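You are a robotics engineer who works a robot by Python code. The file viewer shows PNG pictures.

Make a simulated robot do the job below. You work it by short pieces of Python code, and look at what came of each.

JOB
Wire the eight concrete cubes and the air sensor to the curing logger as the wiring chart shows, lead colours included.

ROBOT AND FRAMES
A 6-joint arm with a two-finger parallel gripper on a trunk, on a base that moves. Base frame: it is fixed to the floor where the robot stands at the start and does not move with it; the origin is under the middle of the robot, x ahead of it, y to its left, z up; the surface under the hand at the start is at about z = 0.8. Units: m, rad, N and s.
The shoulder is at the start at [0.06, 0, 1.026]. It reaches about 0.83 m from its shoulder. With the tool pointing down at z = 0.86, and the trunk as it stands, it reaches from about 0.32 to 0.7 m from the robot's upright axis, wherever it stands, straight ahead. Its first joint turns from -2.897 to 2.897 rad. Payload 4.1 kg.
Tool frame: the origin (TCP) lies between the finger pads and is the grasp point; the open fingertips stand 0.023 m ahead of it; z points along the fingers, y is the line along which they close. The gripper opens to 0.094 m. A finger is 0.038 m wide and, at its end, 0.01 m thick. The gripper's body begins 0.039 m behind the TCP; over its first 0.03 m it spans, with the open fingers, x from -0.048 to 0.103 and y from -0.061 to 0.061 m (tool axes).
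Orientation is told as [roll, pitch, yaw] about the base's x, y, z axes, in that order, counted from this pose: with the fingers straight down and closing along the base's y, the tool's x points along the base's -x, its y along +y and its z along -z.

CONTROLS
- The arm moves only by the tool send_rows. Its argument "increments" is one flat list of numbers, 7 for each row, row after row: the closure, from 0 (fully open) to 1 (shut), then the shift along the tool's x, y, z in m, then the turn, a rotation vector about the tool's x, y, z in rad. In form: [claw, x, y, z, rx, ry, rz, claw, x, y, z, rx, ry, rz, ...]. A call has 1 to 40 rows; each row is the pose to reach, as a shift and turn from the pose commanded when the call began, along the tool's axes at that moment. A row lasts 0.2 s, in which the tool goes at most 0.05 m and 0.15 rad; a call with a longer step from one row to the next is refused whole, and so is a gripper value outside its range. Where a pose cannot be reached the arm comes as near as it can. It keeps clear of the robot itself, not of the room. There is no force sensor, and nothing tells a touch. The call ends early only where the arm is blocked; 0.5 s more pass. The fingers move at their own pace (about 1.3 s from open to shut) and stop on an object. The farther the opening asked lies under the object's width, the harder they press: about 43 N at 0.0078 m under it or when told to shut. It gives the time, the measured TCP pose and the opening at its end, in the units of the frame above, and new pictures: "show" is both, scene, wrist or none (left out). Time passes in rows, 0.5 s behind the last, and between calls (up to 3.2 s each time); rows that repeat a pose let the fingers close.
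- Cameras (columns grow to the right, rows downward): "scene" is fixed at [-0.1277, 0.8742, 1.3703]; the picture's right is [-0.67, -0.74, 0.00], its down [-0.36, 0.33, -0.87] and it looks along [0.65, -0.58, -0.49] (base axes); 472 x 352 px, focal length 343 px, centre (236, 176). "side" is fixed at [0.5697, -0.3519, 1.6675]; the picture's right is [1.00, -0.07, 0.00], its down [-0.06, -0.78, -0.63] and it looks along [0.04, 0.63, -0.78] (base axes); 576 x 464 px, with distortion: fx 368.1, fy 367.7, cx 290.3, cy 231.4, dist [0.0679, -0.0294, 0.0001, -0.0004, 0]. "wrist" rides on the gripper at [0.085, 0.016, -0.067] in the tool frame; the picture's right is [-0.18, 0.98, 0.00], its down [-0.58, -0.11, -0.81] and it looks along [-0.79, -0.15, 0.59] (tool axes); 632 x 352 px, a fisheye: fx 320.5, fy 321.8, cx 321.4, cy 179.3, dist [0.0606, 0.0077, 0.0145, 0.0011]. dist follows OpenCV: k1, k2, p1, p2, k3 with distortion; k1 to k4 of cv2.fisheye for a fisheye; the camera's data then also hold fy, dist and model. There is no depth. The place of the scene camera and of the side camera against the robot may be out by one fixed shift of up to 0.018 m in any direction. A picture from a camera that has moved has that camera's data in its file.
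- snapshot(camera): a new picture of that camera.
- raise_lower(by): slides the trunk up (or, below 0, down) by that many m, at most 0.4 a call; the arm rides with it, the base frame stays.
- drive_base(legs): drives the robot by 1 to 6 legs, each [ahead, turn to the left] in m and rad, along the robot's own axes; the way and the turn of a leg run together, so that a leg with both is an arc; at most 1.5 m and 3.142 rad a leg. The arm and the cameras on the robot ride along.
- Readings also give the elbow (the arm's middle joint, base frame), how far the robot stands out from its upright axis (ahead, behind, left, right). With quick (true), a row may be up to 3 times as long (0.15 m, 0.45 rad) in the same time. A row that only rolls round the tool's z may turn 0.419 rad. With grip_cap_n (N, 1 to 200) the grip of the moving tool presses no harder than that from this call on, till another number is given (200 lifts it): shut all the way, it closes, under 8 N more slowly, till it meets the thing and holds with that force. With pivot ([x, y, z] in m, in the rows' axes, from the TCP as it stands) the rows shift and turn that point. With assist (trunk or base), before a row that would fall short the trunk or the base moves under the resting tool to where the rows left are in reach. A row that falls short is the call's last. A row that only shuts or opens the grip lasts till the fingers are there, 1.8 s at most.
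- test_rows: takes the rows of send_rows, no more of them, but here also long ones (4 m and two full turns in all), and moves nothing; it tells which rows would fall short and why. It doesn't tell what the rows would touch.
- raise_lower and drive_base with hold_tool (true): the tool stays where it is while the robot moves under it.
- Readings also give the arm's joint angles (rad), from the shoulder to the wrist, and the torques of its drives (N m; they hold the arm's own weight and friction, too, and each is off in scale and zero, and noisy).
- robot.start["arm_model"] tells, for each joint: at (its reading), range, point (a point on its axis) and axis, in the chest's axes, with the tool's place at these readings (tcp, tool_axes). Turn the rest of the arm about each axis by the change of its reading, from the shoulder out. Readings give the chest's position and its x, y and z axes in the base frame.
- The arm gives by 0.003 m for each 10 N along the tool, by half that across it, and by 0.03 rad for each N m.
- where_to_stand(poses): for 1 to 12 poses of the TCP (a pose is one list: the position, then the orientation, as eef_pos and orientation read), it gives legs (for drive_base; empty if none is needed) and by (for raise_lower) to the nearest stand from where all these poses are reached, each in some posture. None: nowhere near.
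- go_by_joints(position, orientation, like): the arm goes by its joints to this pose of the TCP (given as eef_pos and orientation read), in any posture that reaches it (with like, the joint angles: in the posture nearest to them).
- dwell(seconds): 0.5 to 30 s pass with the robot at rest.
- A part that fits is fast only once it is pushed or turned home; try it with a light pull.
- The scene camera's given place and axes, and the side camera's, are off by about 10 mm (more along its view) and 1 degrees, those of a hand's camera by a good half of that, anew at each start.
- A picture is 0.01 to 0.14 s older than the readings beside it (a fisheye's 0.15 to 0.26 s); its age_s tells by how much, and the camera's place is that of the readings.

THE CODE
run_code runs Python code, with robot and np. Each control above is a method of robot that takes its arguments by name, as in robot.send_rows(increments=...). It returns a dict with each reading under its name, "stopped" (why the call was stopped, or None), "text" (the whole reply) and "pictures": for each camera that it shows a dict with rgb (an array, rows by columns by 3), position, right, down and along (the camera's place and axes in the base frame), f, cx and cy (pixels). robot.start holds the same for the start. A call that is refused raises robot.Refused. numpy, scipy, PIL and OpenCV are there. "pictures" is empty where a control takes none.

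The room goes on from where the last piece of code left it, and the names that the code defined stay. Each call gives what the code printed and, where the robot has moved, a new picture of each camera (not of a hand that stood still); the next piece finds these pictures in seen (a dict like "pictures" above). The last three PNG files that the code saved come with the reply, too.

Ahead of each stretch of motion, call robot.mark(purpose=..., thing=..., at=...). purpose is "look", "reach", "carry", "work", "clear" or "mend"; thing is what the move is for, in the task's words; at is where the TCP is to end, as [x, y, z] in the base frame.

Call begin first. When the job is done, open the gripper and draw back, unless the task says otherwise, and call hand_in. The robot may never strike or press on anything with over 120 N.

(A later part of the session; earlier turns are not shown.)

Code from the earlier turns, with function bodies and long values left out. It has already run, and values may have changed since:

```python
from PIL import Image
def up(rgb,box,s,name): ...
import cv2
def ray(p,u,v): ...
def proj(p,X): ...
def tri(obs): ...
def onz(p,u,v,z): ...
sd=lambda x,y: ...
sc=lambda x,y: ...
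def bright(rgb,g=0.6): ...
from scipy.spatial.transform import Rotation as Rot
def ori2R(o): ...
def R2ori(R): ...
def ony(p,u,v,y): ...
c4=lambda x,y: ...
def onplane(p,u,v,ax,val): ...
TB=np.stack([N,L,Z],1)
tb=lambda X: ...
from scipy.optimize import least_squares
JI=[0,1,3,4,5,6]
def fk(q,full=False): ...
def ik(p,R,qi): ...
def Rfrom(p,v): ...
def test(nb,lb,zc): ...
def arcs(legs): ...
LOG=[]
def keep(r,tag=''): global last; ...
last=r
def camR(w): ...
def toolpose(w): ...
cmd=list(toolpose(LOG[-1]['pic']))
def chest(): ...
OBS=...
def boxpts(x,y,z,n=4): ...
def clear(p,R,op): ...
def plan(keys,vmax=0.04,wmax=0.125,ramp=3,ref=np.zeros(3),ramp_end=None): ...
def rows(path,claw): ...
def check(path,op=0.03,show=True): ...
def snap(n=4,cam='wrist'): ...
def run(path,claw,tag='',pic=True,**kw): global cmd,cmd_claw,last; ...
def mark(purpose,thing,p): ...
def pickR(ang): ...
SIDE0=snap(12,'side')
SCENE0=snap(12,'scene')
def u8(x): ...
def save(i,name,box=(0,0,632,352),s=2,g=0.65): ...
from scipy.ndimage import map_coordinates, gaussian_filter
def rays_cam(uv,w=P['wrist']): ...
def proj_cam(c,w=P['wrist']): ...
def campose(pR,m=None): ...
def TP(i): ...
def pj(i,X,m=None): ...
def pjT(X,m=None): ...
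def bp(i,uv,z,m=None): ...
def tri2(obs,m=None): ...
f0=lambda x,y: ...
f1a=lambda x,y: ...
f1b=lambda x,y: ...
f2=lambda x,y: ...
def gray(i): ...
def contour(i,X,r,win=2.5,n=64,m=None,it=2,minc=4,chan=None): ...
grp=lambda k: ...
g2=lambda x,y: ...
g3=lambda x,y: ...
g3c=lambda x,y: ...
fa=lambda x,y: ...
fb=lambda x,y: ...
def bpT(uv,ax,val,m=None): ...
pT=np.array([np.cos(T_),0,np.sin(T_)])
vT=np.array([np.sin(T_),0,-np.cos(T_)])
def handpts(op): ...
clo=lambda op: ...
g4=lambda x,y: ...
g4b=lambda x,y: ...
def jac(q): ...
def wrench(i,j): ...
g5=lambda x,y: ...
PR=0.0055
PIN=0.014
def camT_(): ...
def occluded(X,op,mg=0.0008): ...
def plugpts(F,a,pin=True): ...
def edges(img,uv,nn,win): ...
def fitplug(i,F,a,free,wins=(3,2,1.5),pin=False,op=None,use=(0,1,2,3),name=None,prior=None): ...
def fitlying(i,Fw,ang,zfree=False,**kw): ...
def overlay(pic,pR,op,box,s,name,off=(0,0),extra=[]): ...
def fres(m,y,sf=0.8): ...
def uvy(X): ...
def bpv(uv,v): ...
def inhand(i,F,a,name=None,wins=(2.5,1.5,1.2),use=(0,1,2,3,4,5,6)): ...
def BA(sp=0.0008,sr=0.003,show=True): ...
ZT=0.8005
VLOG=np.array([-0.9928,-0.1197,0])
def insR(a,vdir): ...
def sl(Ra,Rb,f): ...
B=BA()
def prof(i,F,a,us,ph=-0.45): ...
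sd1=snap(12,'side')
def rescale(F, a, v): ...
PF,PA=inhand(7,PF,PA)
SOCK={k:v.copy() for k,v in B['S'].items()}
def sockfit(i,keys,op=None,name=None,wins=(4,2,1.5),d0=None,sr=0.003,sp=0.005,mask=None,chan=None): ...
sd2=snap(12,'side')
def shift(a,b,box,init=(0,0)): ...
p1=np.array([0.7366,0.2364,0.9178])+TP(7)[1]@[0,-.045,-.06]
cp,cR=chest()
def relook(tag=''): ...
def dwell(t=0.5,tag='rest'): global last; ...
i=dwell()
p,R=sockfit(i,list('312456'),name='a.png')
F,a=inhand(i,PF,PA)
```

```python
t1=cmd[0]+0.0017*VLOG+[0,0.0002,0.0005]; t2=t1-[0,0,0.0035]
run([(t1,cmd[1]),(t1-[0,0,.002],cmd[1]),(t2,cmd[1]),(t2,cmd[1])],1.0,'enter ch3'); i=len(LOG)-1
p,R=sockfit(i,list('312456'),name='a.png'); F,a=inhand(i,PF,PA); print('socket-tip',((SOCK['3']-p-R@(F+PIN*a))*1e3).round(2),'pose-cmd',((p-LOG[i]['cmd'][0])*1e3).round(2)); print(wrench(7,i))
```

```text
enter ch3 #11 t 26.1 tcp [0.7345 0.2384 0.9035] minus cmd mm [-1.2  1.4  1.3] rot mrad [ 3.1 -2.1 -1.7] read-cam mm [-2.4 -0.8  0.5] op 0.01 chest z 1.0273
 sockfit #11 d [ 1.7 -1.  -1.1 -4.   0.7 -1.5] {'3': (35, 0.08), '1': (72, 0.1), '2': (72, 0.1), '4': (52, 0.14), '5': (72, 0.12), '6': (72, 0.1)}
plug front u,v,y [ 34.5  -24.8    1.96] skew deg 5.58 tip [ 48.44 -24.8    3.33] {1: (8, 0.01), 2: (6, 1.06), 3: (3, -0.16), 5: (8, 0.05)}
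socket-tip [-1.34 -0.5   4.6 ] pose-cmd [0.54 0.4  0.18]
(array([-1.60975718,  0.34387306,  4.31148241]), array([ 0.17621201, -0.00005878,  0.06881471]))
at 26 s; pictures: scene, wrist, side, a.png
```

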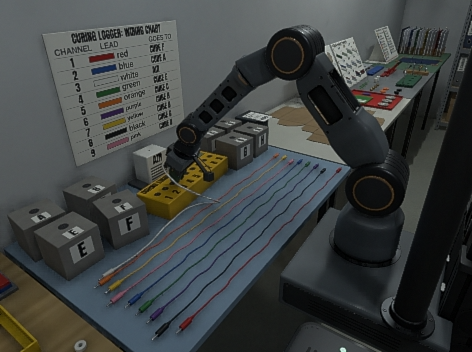

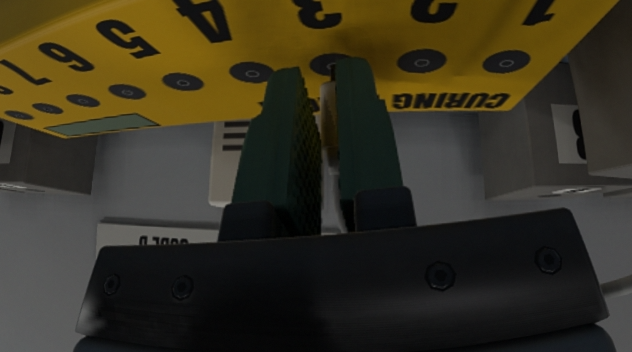

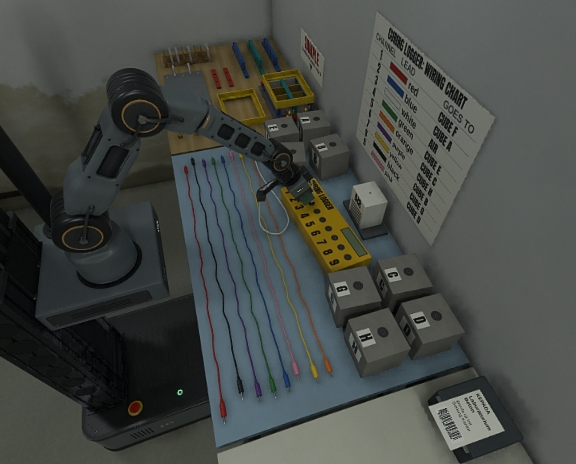

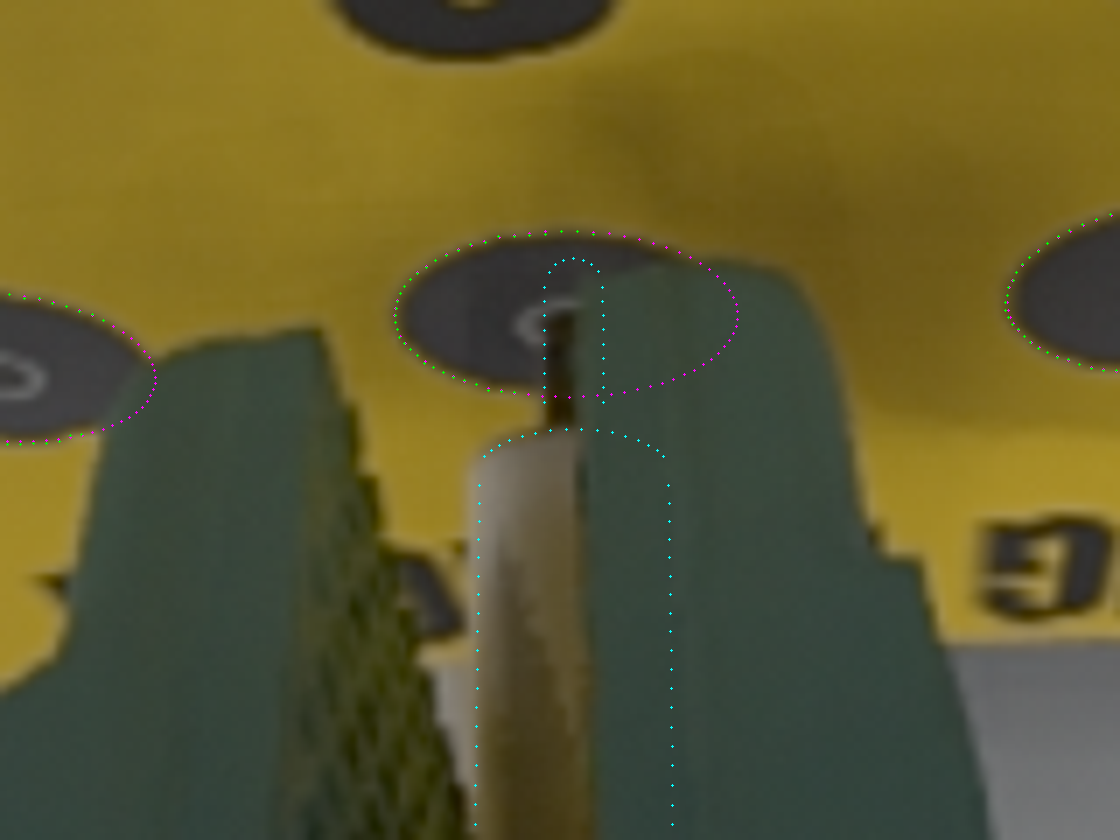

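```python
PF=rescale(F,a,-0.0235); PA=a
t0=cmd[0].copy(); dd=np.array([0,-0.0004,0])
run([(t0+dd-[0,0,z],cmd[1]) for z in (.003,.007,.011,.013,.0135)],1.0,'home ch3'); i=len(LOG)-1
p,R=sockfit(i,list('312456'),name='a.png'); F,a=inhand(i,PF,PA); print('socket-front',((SOCK['3']-p-R@F)*1e3).round(2),'pose-cmd',((p-LOG[i]['cmd'][0])*1e3).round(2)); print(wrench(7,i),LOG[i]['tq'])
up(bright(snap(8,'side')['rgb']),(265,160,345,230),13,'b.png')
```

```text
home ch3 #12 t 27.4 tcp [0.7344 0.2373 0.8947] minus cmd mm [-1.3  0.8  6. ] rot mrad [  4.9 -12.    0.2] read-cam mm [ 0.2 -0.7 -0.6] op 0.01 chest z 1.0259
 sockfit #12 d [ 1.7 -0.2 -2.  -2.7  0.1 -1.5] {'3': (14, 0.09), '1': (72, 0.08), '2': (72, 0.08), '4': (48, 0.13), '5': (72, 0.11), '6': (72, 0.13)}
plug front u,v,y [ 34.15 -23.5    1.86] skew deg 4.41 tip [ 48.1  -23.5    2.93] {1: (14, 0.0), 2: (7, -0.02), 3: (4, 0.16)}
socket-front [-0.27 -0.2  -0.29] pose-cmd [0.42 0.57 3.95]
(array([-2.99955144,  0.23976142, 10.61359293]), array([ 0.28057549, -0.33462381,  0.11432934])) [ 1.27 -9.99 -0.13 -3.98 -0.21  0.14 -0.01]
at 27 s; pictures: scene, wrist, side, a.png, b.png
```

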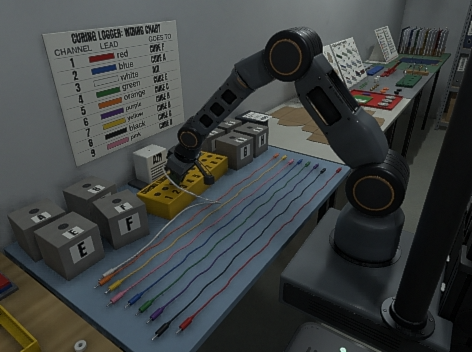

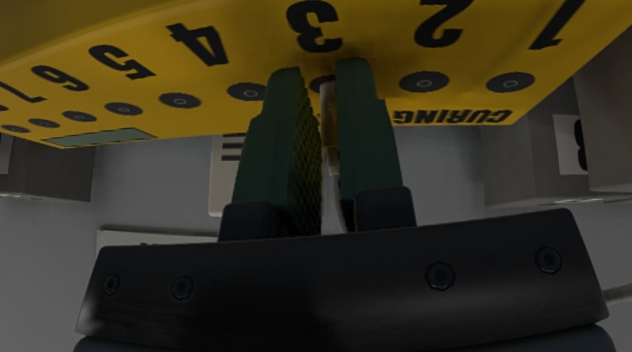

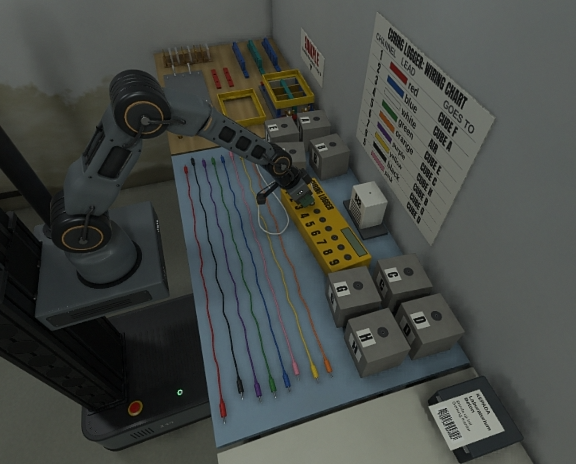

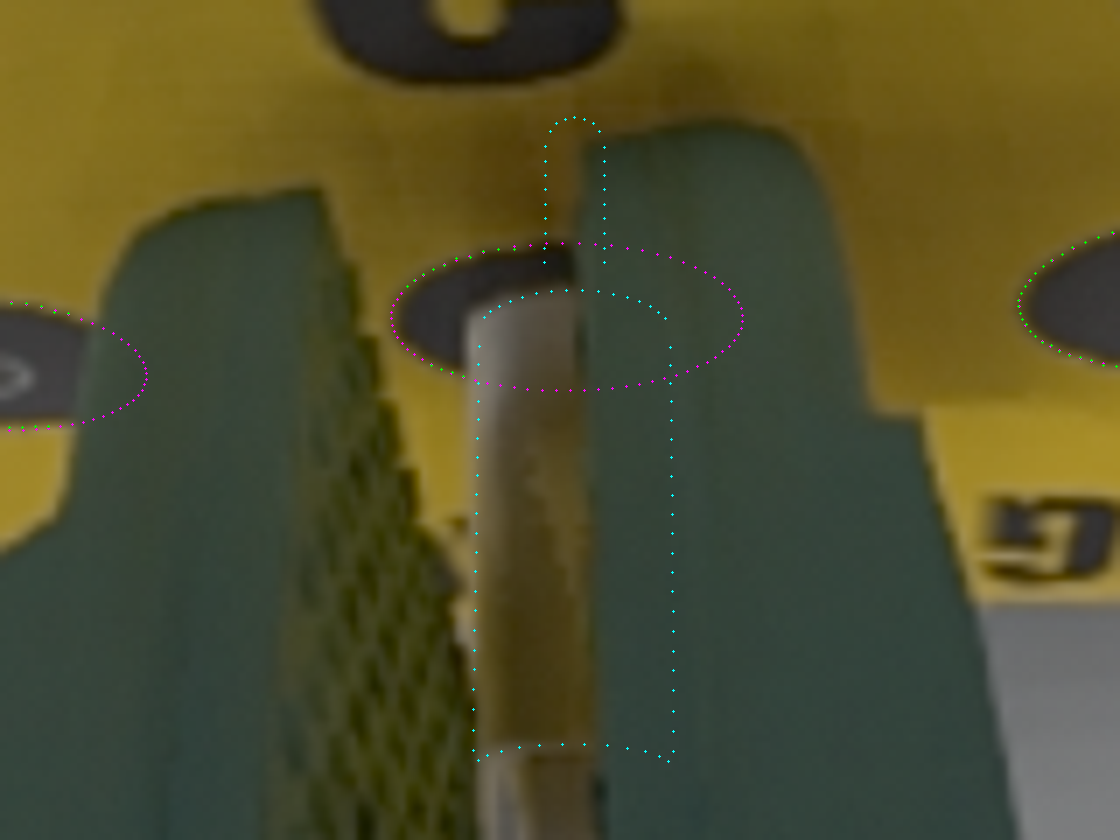

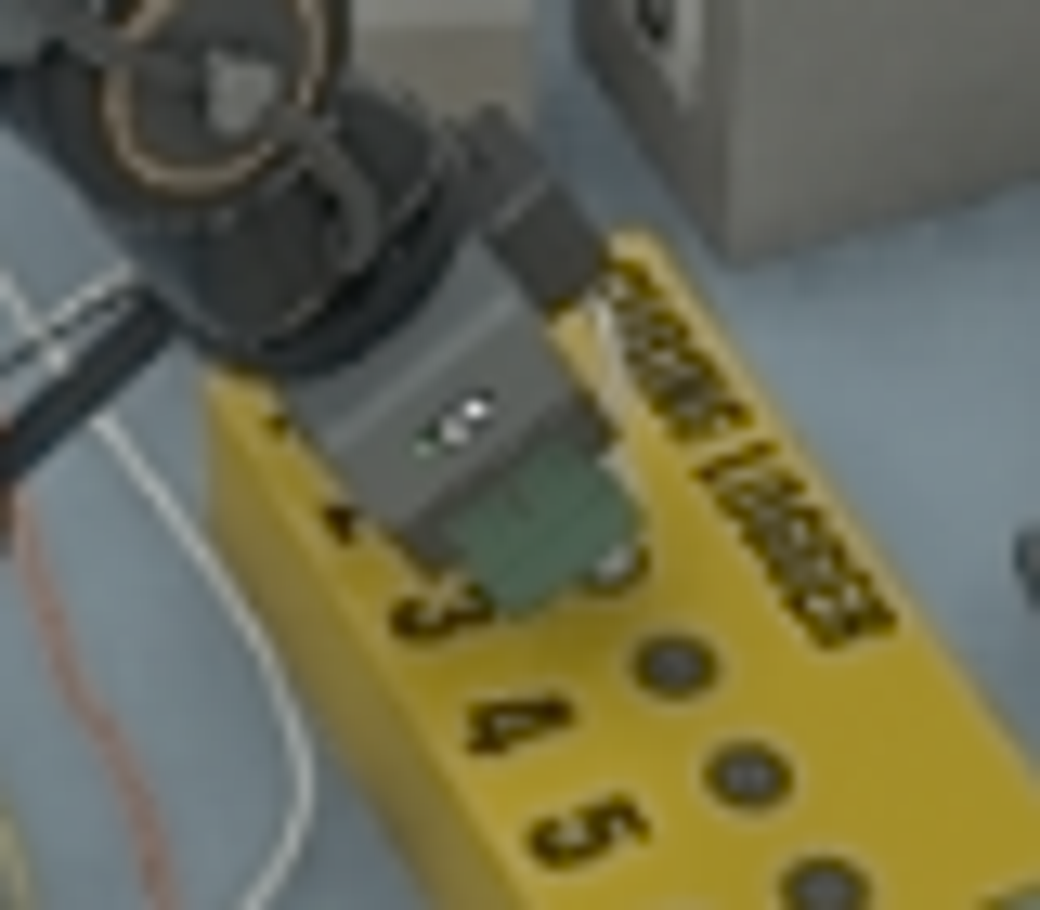

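```python
t0=cmd[0].copy()
run([(t0+[0,0,z],cmd[1]) for z in (.003,.0055,.006)],1.0,'pull ch3'); i=len(LOG)-1
p,R=sockfit(i,list('312456'),name='a.png'); F,a=inhand(i,F,a); print('socket-front',((SOCK['3']-p-R@F)*1e3).round(2),'pose-cmd',((p-LOG[i]['cmd'][0])*1e3).round(2)); print(wrench(7,i),LOG[i]['tq'])
```

```text
pull ch3 #13 t 28.4 tcp [0.7351 0.2373 0.8947] minus cmd mm [-0.6  0.7 -0.1] rot mrad [ 2.9 -0.4 -2.1] read-cam mm [-0.3 -0.6 -0.3] op 0.01 chest z 1.0266
 sockfit #13 d [ 1.3 -0.1 -1.7 -2.  -1.7 -1.6] {'3': (15, 0.14), '1': (72, 0.08), '2': (72, 0.11), '4': (48, 0.13), '5': (72, 0.15), '6': (72, 0.13)}
plug front u,v,y [ 34.15 -23.5    1.34] skew deg 2.22 tip [ 48.14 -23.5    1.88] {1: (15, 0.09), 2: (8, -0.05), 3: (3, 0.67), 5: (2, -0.11)}
socket-front [-0.21  0.33 -0.33] pose-cmd [ 0.63  0.65 -1.82]
(array([-0.69957882,  2.78331637, -1.10191132]), array([-0.10850688, -0.4906038 , -0.0624486 ])) [  2.39 -15.94   0.02  -6.94  -0.26  -0.27   0.01]
at 28 s; pictures: scene, wrist, side, a.png
```

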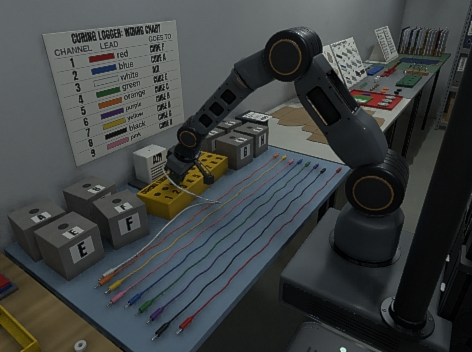

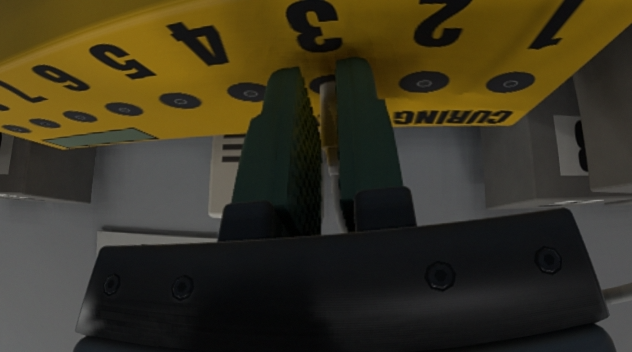

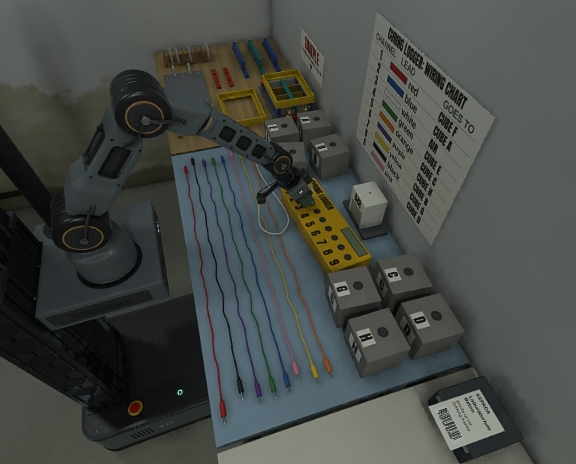

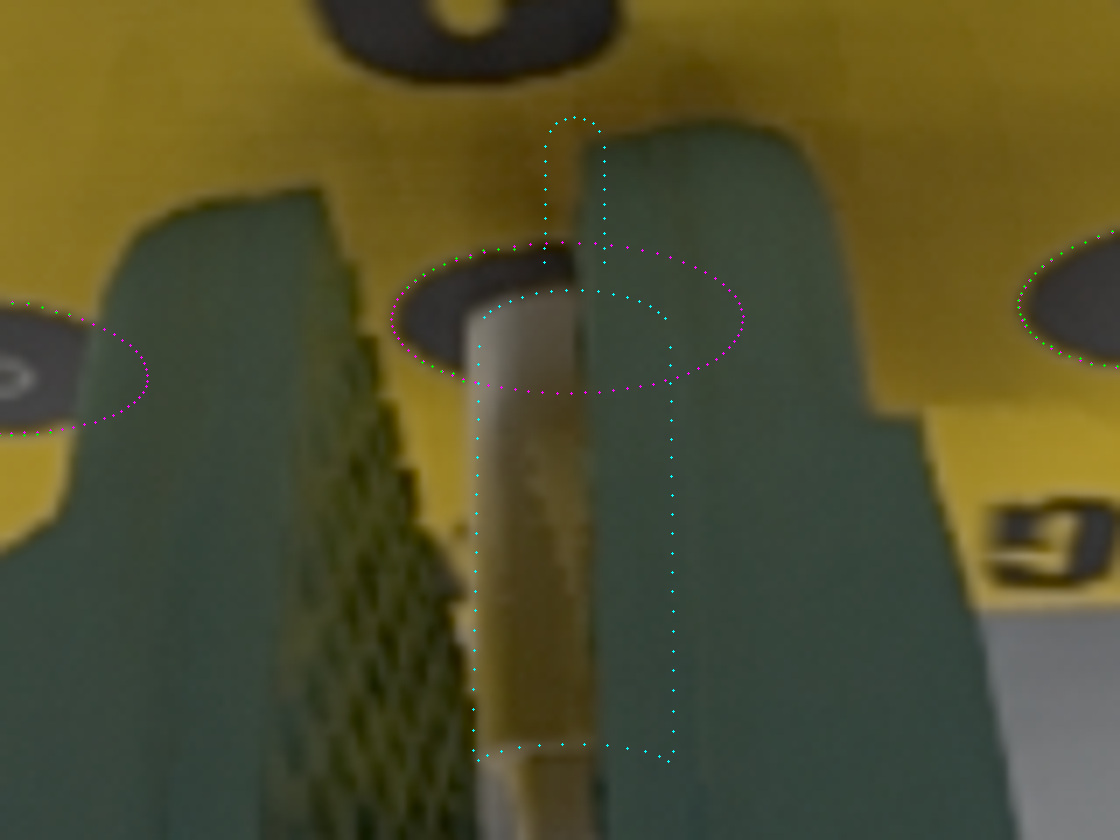

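```python
t0=cmd[0].copy()
run([(t0+[0,0,z],cmd[1]) for z in (.0012,.0013)],1.0,'pull2 ch3'); i=len(LOG)-1
p,R=sockfit(i,list('312456')); F,a=inhand(i,F,a); print('socket-front',((SOCK['3']-p-R@F)*1e3).round(2),'pose-cmd',((p-LOG[i]['cmd'][0])*1e3).round(2)); print(wrench(7,i),LOG[i]['tq'])
```

```text
pull2 ch3 #14 t 28.8 tcp [0.7351 0.2373 0.894 ] minus cmd mm [-0.6  0.8 -2.1] rot mrad [ 3.8  2.1 -2.5] read-cam mm [-0.4 -0.8  0.5] op 0.01 chest z 1.0267
 sockfit #14 d [ 1.2 -0.2 -1.  -2.3 -1.5 -0.3] {'3': (14, 0.1), '1': (72, 0.08), '2': (72, 0.11), '4': (48, 0.13), '5': (72, 0.13), '6': (72, 0.12)}
plug front u,v,y [ 34.08 -23.5    1.34] skew deg 2.57 tip [ 48.07 -23.5    1.96] {1: (15, 0.03), 2: (8, -0.01), 3: (3, 0.76), 5: (2, -0.07)}
socket-front [-0.09  0.38 -0.41] pose-cmd [ 0.61  0.56 -3.04]
(array([-0.94954386,  3.16505486, -2.77703547]), array([-0.53016957, -0.75397254, -0.36050967])) [  2.31 -16.66  -0.05  -7.37  -0.2   -0.32  -0.07]
at 29 s; pictures: scene, wrist, side
```

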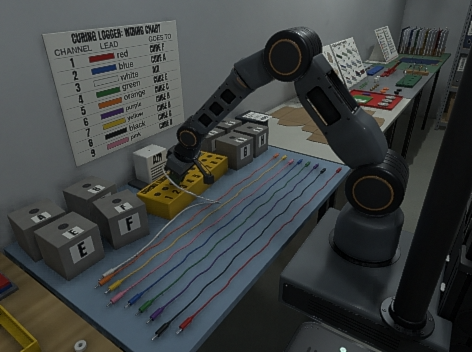

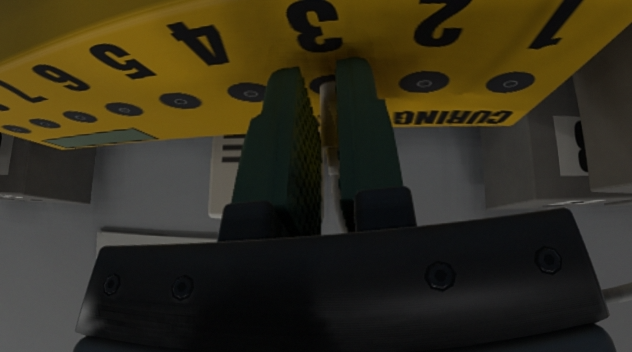

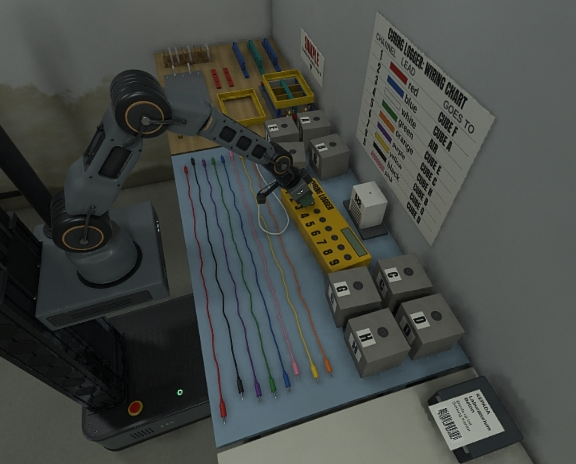

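```python
SOCK['air']=B['P']['airh'].copy()
def blob(pic,uv,r):
    g=pic['rgb'].astype(float)[...,:2].mean(2); u,v=uv
    for _ in range(4):
        yy,xx=np.mgrid[int(v-r-2):int(v+r+3),int(u-r-2):int(u+r+3)]; m=np.hypot(xx-u,yy-v)<r; G=g[yy,xx]; hi=np.percentile(G[m],75); lo=np.percentile(G[m],10); w=np.clip((hi-G)/(hi-lo)-.25,0,.5)*m
        u,v=(w*xx).sum()/w.sum(),(w*yy).sum()/w.sum()
    return np.array([u,v])
so={'A':(582,100),'B':(638,189),'E':(470,125),'F':(498,215),'C':(904,635),'G':(728,684),'H':(815,848),'D':(1002,790),'1':(528,342),'3':(565,396),'5':(604,454),'7':(646,517),'9':(692,585)}
co={'A':(119,388),'B':(303,300),'E':(222,441),'F':(408,353),'C':(716,106),'G':(815,131),'H':(874,96),'D':(781,75),'1':(551,330),'3':(604,291),'5':(651,257),'9':(733,197)}
so={k:blob(SIDE0,sd(*v),5 if k in 'ABEF13' else 6.5) for k,v in so.items()}; co={k:blob(SCENE0,sc(*v),6.5 if k in'ABEF' else 4) for k,v in co.items()}
so['air']=np.array(sd(771,360)); co['air']=np.array(sc(521,176))
known=[k for k in so if k not in 'ABEF']
def adj(pic,x):
    Rr=Rot.from_rotvec(x[3:6]).as_matrix(); return {**pic,'position':pic['position']+x[:3],'right':Rr@pic['right'],'down':Rr@pic['down'],'along':Rr@pic['along']}
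init={'A':SOCK['A'],'F':SOCK['F'],'B':[.9,.44,.899],'E':[.78,.583,.899]}
def res(x):
    s_,c_2=adj(SIDE0,x[:6]),adj(SCENE0,x[6:12]); X=dict(SOCK); r=[]
    for j,k in enumerate('ABEF'): X[k]=np.r_[x[12+2*j:14+2*j],.8995]
    for k,v in so.items(): r+=list((proj(s_,TB@X[k])[0]-v)/.25)
    for k,v in co.items(): r+=list((proj(c_2,TB@X[k])[0]-v)/.3)
    for k,uv in [('A',f1b(1154,648)),('F',f1b(987,402))]: r+=list((X[k][:2]-SOCK[k][:2])/.002)
    for X3,a,b in [((.6712,-.2295,.806),sd(675,980),sc(950,183)),((.6415,-.2145,.806),sd(622,972),sc(968,195))]:
        r+=list((proj(s_,TB@np.array(X3))[0]-a)/.6)+list((proj(c_2,TB@np.array(X3))[0]-b)/.8)
    return np.r_[r,x[:3]/.015,x[3:6]/.017,x[6:9]/.015,x[9:12]/.017]
f=least_squares(res,np.r_[np.zeros(12),np.concatenate([np.array(init[k])[:2] for k in 'ABEF'])],x_scale=1e-3,loss='soft_l1'); XS,XC=f.x[:6],f.x[6:12]; print(f.cost,len(f.fun),(f.x[:12]*1e3).round(1),f.x[12:].round(4))
for j,k in enumerate('ABEF'): SOCK[k]=np.r_[f.x[12+2*j:14+2*j],.8995]
Sd=adj(SIDE0,XS); Sc=adj(SCENE0,XC)
def ortho(pic,x,box,z,res=0.0008,g=.7):
    """top view, n to the right... rows: l falling"""
    n=np.arange(box[0],box[1],res); l=np.arange(box[3],box[2],-res); nn,ll=np.meshgrid(n,l); X=np.stack([nn,ll,0*nn+z],-1).reshape(-1,3)
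    uv=proj(adj(pic,x),X@TB.T); im=np.stack([map_coordinates(pic['rgb'][...,k].astype(float),[uv[:,1],uv[:,0]],order=3) for k in range(3)],-1).reshape(len(l),len(n),3)
    im=bright(np.clip(im,0,255),g).copy()
    for a in np.arange(np.ceil(box[0]/.05)*.05,box[1],.05): c=int((a-box[0])/res); cv2.line(im,(c,0),(c,8),(255,255,0),1); cv2.putText(im,'%.2f'%a,(c-14,20),0,.4,(255,255,0))
    for a in np.arange(np.ceil(box[2]/.05)*.05,box[3],.05): c=int((box[3]-a)/res); cv2.line(im,(0,c),(8,c),(255,255,0),1); cv2.putText(im,'%.2f'%a,(10,c+4),0,.4,(255,255,0))
    return im
Image.fromarray(np.vstack([ortho(SIDE0,XS,(.36,.76,.50,.66),.806,.0004),ortho(SCENE0,XC,(.36,.76,.50,.66),.806,.0004)])).save('a.png')
Image.fromarray(np.vstack([ortho(SIDE0,XS,(.36,.76,-.29,-.15),.806,.0004),ortho(SCENE0,XC,(.36,.76,-.29,-.15),.806,.0004)])).save('b.png')
Image.fromarray(np.hstack([ortho(SIDE0,XS,(.66,.98,.34,.68),.8995,.0005),ortho(SCENE0,XC,(.66,.98,.34,.68),.8995,.0005)])).save('c.png')
```

```text
17.006946433279374 78 [  1.    6.6  -7.3   2.9   2.7   1.3   1.7  -3.2   7.2   0.3 -15.3  -6.1] [0.897  0.5806 0.8991 0.4312 0.7776 0.5761 0.7633 0.4358]
at 29 s; pictures: a.png, b.png, c.png
```

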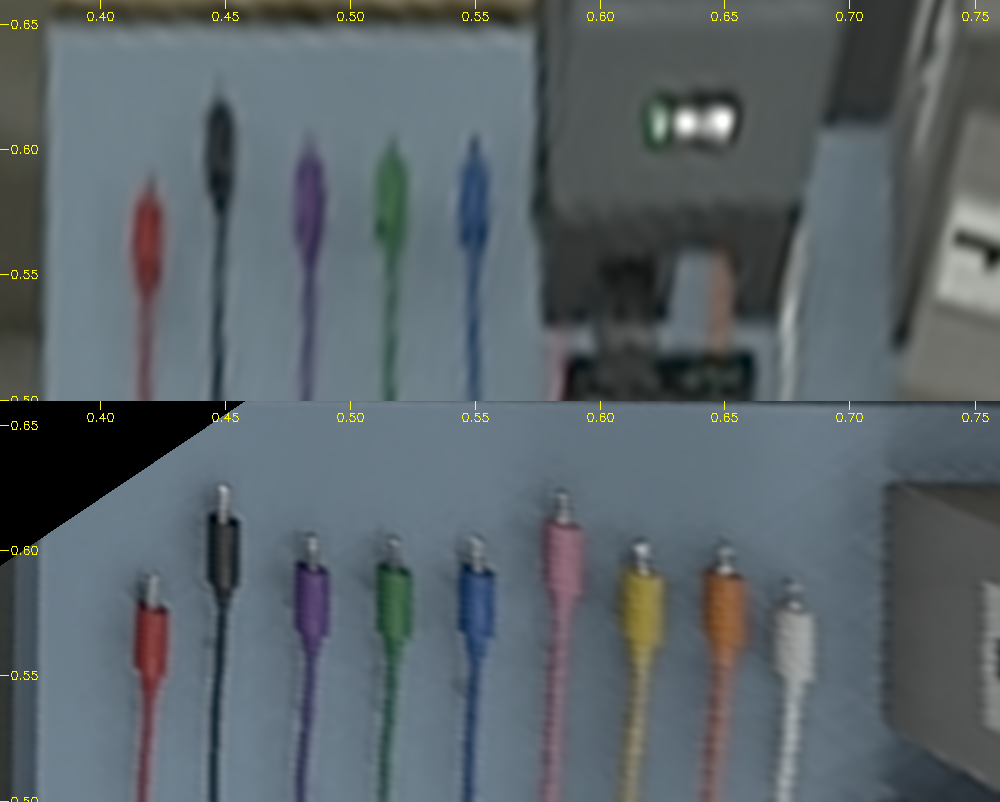

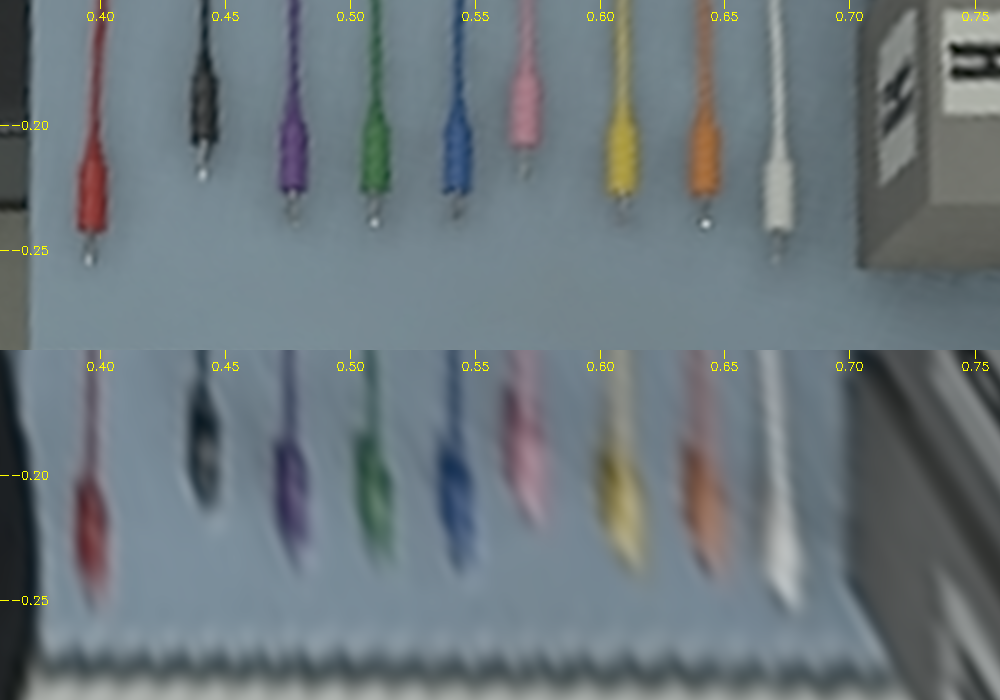

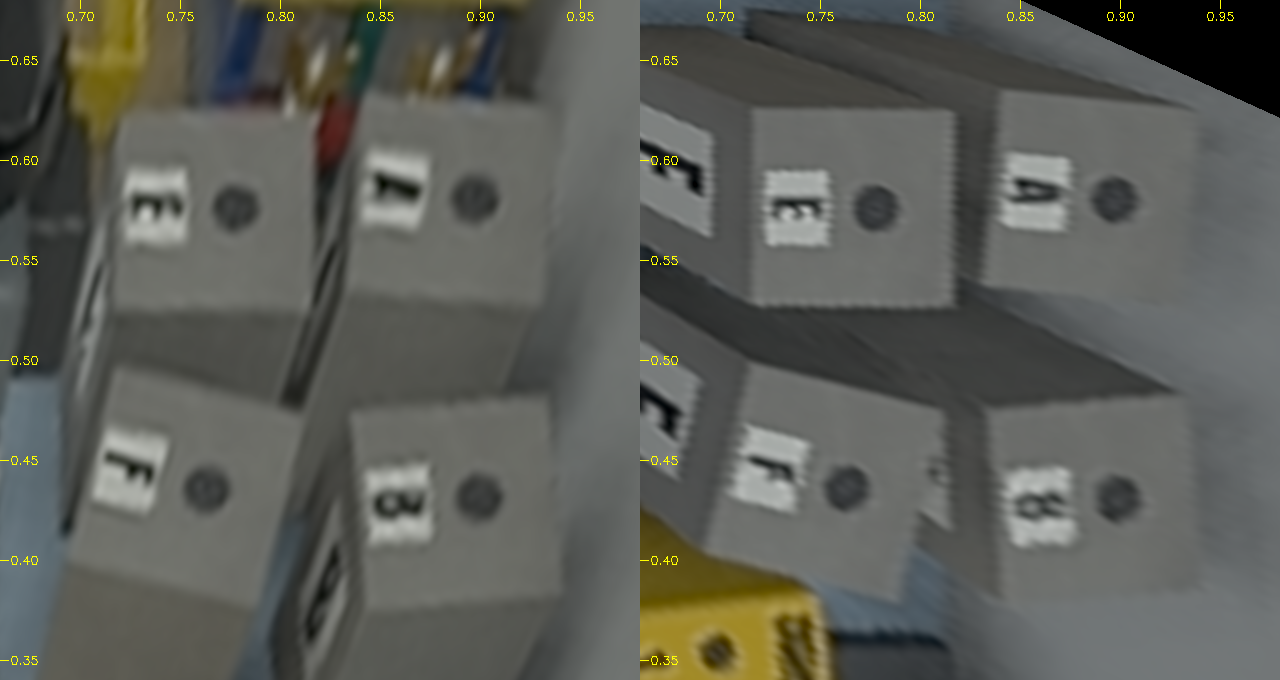

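```python
PLUG={'red':{'L':(.4205,.578),'R':(.3968,-.2424)},'black':{'L':(.449,.614),'R':(.4416,-.207)},'purple':{'L':(.4845,.5936),'R':(.4772,-.2268)},'green':{'L':(.5173,.5936),'R':(.510,-.2268)},
'blue':{'L':(.5505,.593),'R':(.5428,-.227)},'pink':{'L':(.5845,.6104),'R':(.570,-.209)},'yellow':{'L':(.6165,.593),'R':(.6088,-.2276)},'orange':{'L':(.6497,.592),'R':(.642,-.228)},'white':{'L':(.6778,.577)}}
OBS.update({'F':(.7536,.438,.05,.05,.9005,-.236),'E':(.767,.576,.05,.05,.9005,0),'A':(.887,.581,.05,.05,.9005,-.07),'B':(.889,.431,.05,.05,.9005,.07)})
OPEN=0.022
zt=cmd[1][:,2]; k1=(cmd[0]-0.03*zt+0.005*VLOG,cmd[1]); k2=(cmd[0]-0.06*zt+0.035*VLOG+[0,0,0.01],cmd[1])
path=[(cmd[0].copy(),cmd[1])]+plan([k1,k2],vmax=0.025,ramp=2,ramp_end=2)
mark('clear','white lead in channel 3',k2[0])
run(path,clo(OPEN),'released ch3'); save(-1,'a.png')
def views(name='b.png',sb=(215,140,395,290),cb=(90,120,270,270),s=4):
    a=snap(5,'side'); b=snap(5,'scene')
    ims=[np.array(Image.fromarray(bright(p['rgb'],.7)).crop(bx).resize((int((bx[2]-bx[0])*s),int((bx[3]-bx[1])*s)),Image.BICUBIC)) for p,bx in((a,sb),(b,cb))]
    Image.fromarray(np.hstack(ims)).save(name); return a,b
views();
```

```text
released ch3 #15 t 31.1 tcp [0.6725 0.2349 0.9608] minus cmd mm [-0.8  0.7  1.5] rot mrad [-4.6 -5.  -0.3] read-cam mm [ 0.9 -2.   0.1] op 0.0221 chest z 1.0267
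at 31 s; pictures: scene, wrist, side, a.png, b.png
```

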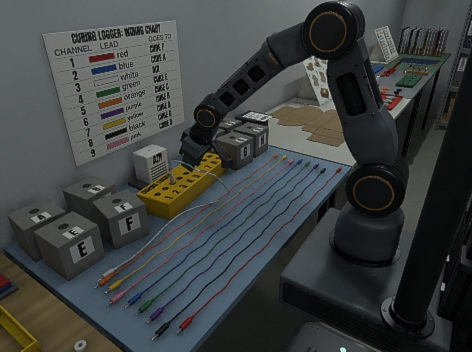

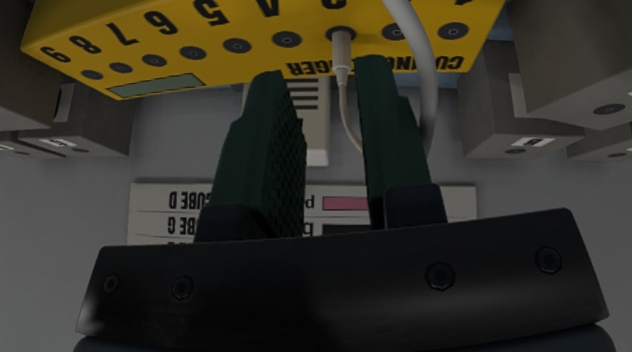

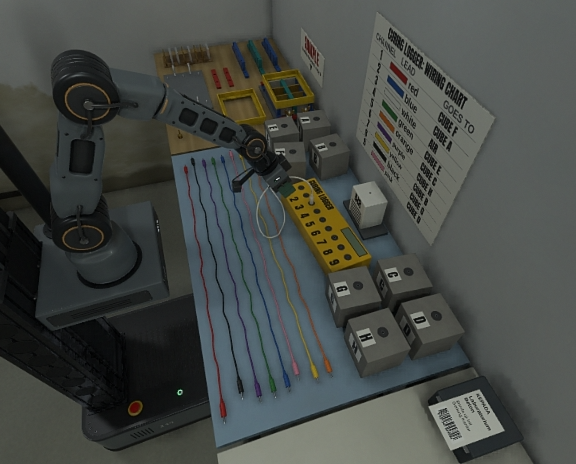

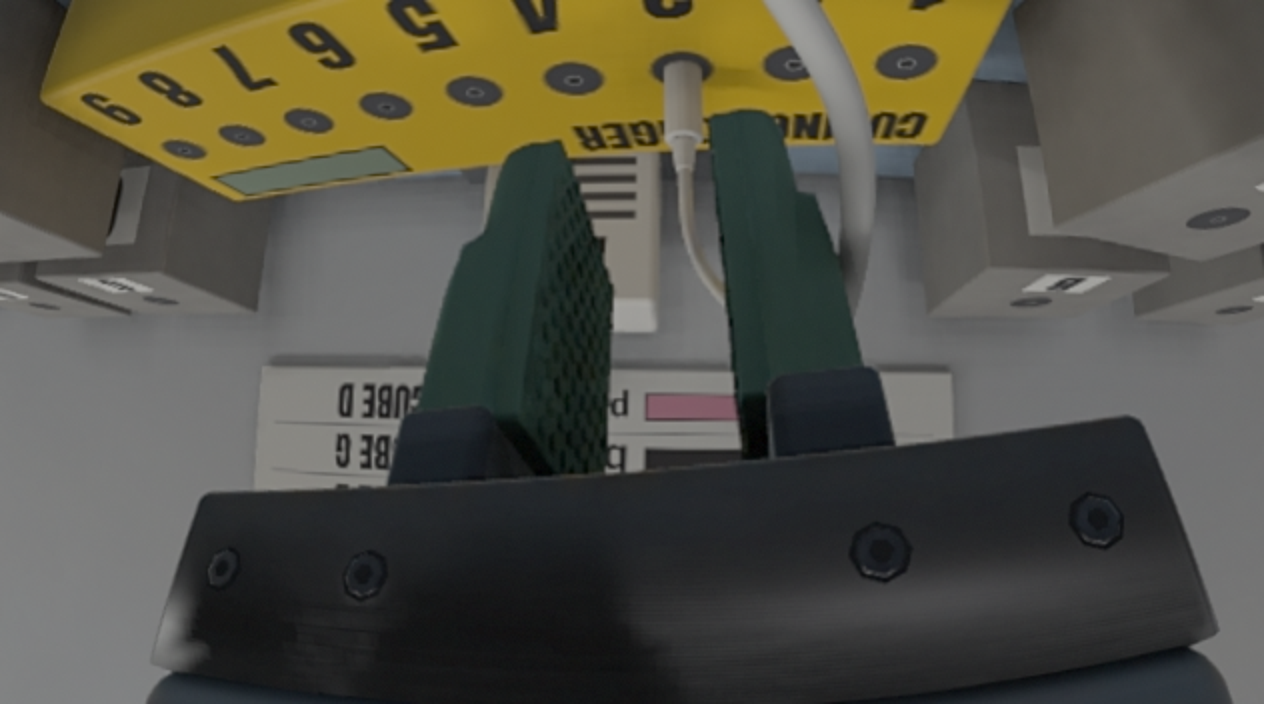

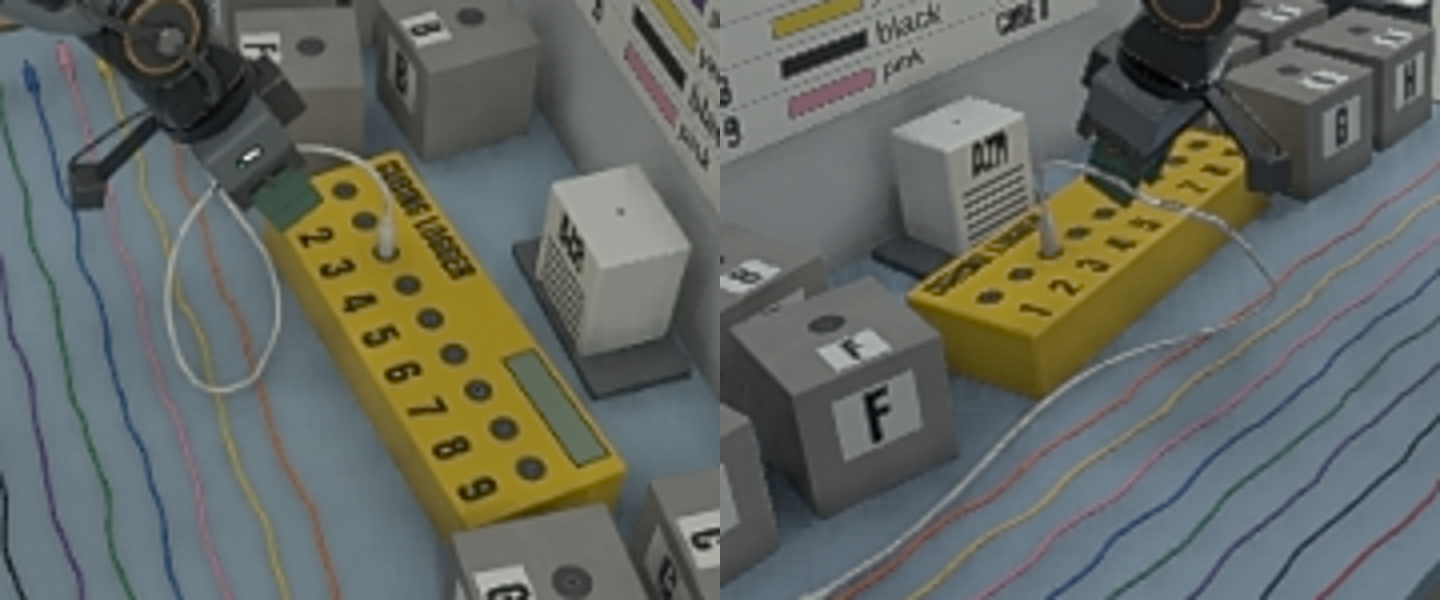

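```python
VA=-0.0236; UF=0.0325; ZP=ZT+PR; CC=0.011*pT+VA*vT
def settle(path): return path+[path[-1]]
def pickpose(Fw,ang,psi=0):
    """tool pose that puts a lying plug (front centre Fw, pin direction ang) in the fingers; psi: hand's extra yaw"""
    R=pickR(ang+psi); X=np.array([Fw[0],Fw[1],ZP])-(UF-0.011)*np.array([np.cos(ang),np.sin(ang),0]); return X-R@CC,R
def low(mn,t=0.02): return {k:round(v,4) for k,v in mn.items() if v<t}
ANG={'L':np.radians(89),'R':np.radians(-90.5)}
pg,Rp=pickpose(PLUG['orange']['L'],ANG['L'],np.radians(-6)); print(low(clear(pg,Rp,OPEN)))
keys=[(cmd[0]+[-0.035,0.0,0.08],sl(cmd[1],Rp,.1)),(np.array([0.61,0.40,1.03]),sl(cmd[1],Rp,.6)),(pg+[-0.012,-0.01,0.09],Rp),(pg+[0,0,0.025],Rp)]
path=settle(plan(keys,vmax=0.04,wmax=0.13,ramp=2,ramp_end=4)); Q,mn=check(path,OPEN); print(robot.test_rows(increments=rows(path,clo(OPEN)))['text'])
if min(mn.values())>0.003:
    mark('reach','orange lead, left plug',pg); run(path,clo(OPEN),'hover orange L'); 
    Fw,an,F,info=fitlying(-1,(*PLUG['orange']['L'],ZP),ANG['L'],False,wins=(6,3,1.5),name='a.png'); print(Fw.round(4),np.degrees(an),uvy(F)*1e3,info)
```

```text
{'fing-table': 0.0017, 'body-F': 0.0145, 'body-table': 0.0113}
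25 rows; ik err 0.0000 max dq [0.03 0.1  0.05 0.16 0.15 0.09] q5 min 0.38 q end [-0.42  0.9   1.65  1.75  0.87  0.67] {'body-F': 0.0233}
every row is in reach
hover orange L #16 t 36.2 tcp [0.6467 0.5594 0.854 ] minus cmd mm [-1.3 -0.2 -0.6] rot mrad [-3.9  0.2  2.6] read-cam mm [-0.4 -2.   1. ] op 0.0221 chest z 1.0268
[0.6472 0.5948 0.806 ] 88.71521064760252 [[ 35.40450268 -47.8241711   -3.68747031]] {0: (19, 0.17), 1: (22, -0.16), 2: (16, -0.01), 3: (6, 1.13)}
at 36 s; pictures: scene, wrist, side, a.png
```

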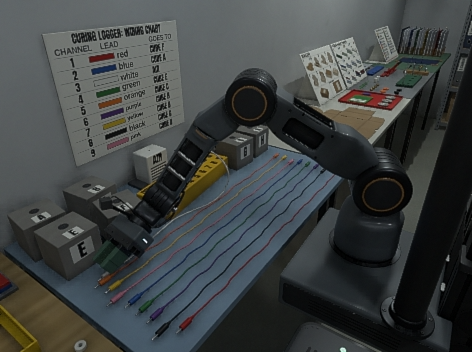

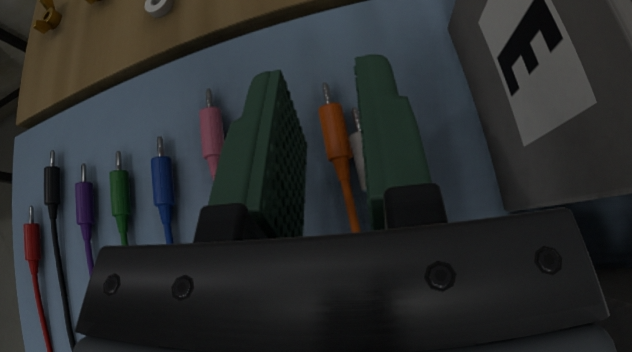

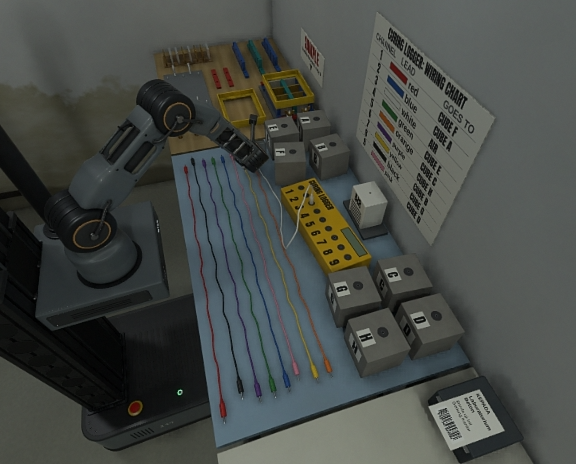

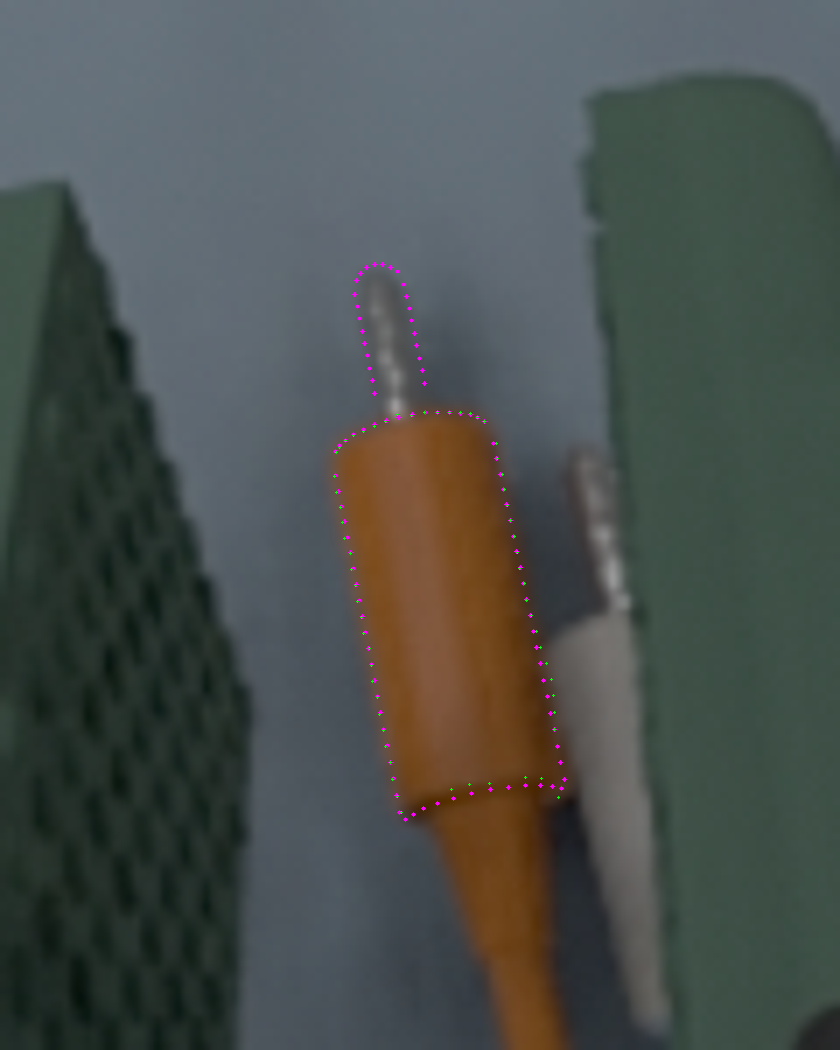

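```python
i=len(LOG)-1; p,R=TP(i); Fo=Fw.copy(); ao=an
g=lambda x,y,x0,y0:(x0+x/7-.5,y0+y/7-.5)
uvc=pjT(plugpts(F,R.T@[np.cos(an),np.sin(an),0],True)[0]).mean(0); x0=int(uvc[0]-60); y0_=int(uvc[1]-75)
print('white tip',bp(i,g(590,447,x0,y0_),ZP).round(4),'white front-left',bp(i,g(553,640,x0,y0_),ZP).round(4))
err=cmd[0]-p; err[2]=0
dirv=lambda a:np.array([np.cos(a),np.sin(a),0])
R1=cmd[1]; p1=Fo-R1@(0.0032*pT+VA*vT)+err; p1[2]=0.8290+0.0017
R2=pickR(np.radians(86)); F2=Fo+0.036*dirv(np.radians(86)); p2=F2-R2@(0.0032*pT+VA*vT)+err; p2[2]=p1[2]
print(p1,p2,low(clear(p1,R1,OPEN)),low(clear(p2,R2,OPEN)))
mark('reach','orange lead, left plug',p1)
path=plan([(p1+[0,-0.004,0.012],R1),(p1,R1)],vmax=0.018,ramp=1,ramp_end=2)
run(path+[path[-1]],[clo(OPEN)]*len(path)+[1.0],'pinch orange L',grip_cap_n=15); print(LOG[-1]['tq'],LOG[i]['tq']); save(-1,'a.png',(220,20,480,250),4)
```

```text
white tip [[0.659  0.5917 0.806 ]] white front-left [[0.6535 0.579  0.806 ]]
[0.64814868 0.59181526 0.8307    ] [0.65082667 0.62771151 0.8307    ] {'fing-table': 0.0028, 'body-F': 0.0151, 'body-table': 0.0124} {'fing-table': 0.0028, 'body-F': 0.0125, 'body-table': 0.0124}
pinch orange L #17 t 38.9 tcp [0.6461 0.5912 0.8293] minus cmd mm [-2.  -0.6 -1.4] rot mrad [-5.3  1.   2. ] read-cam mm [ 0.6 -0.   0.6] op 0.0101 chest z 1.0267
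[  0.5  -18.8    0.03  -5.85   0.5    0.69  -0.02] [  0.64 -17.31  -0.07  -6.18   0.6    0.62  -0.08]
at 39 s; pictures: scene, wrist, side, a.png
```

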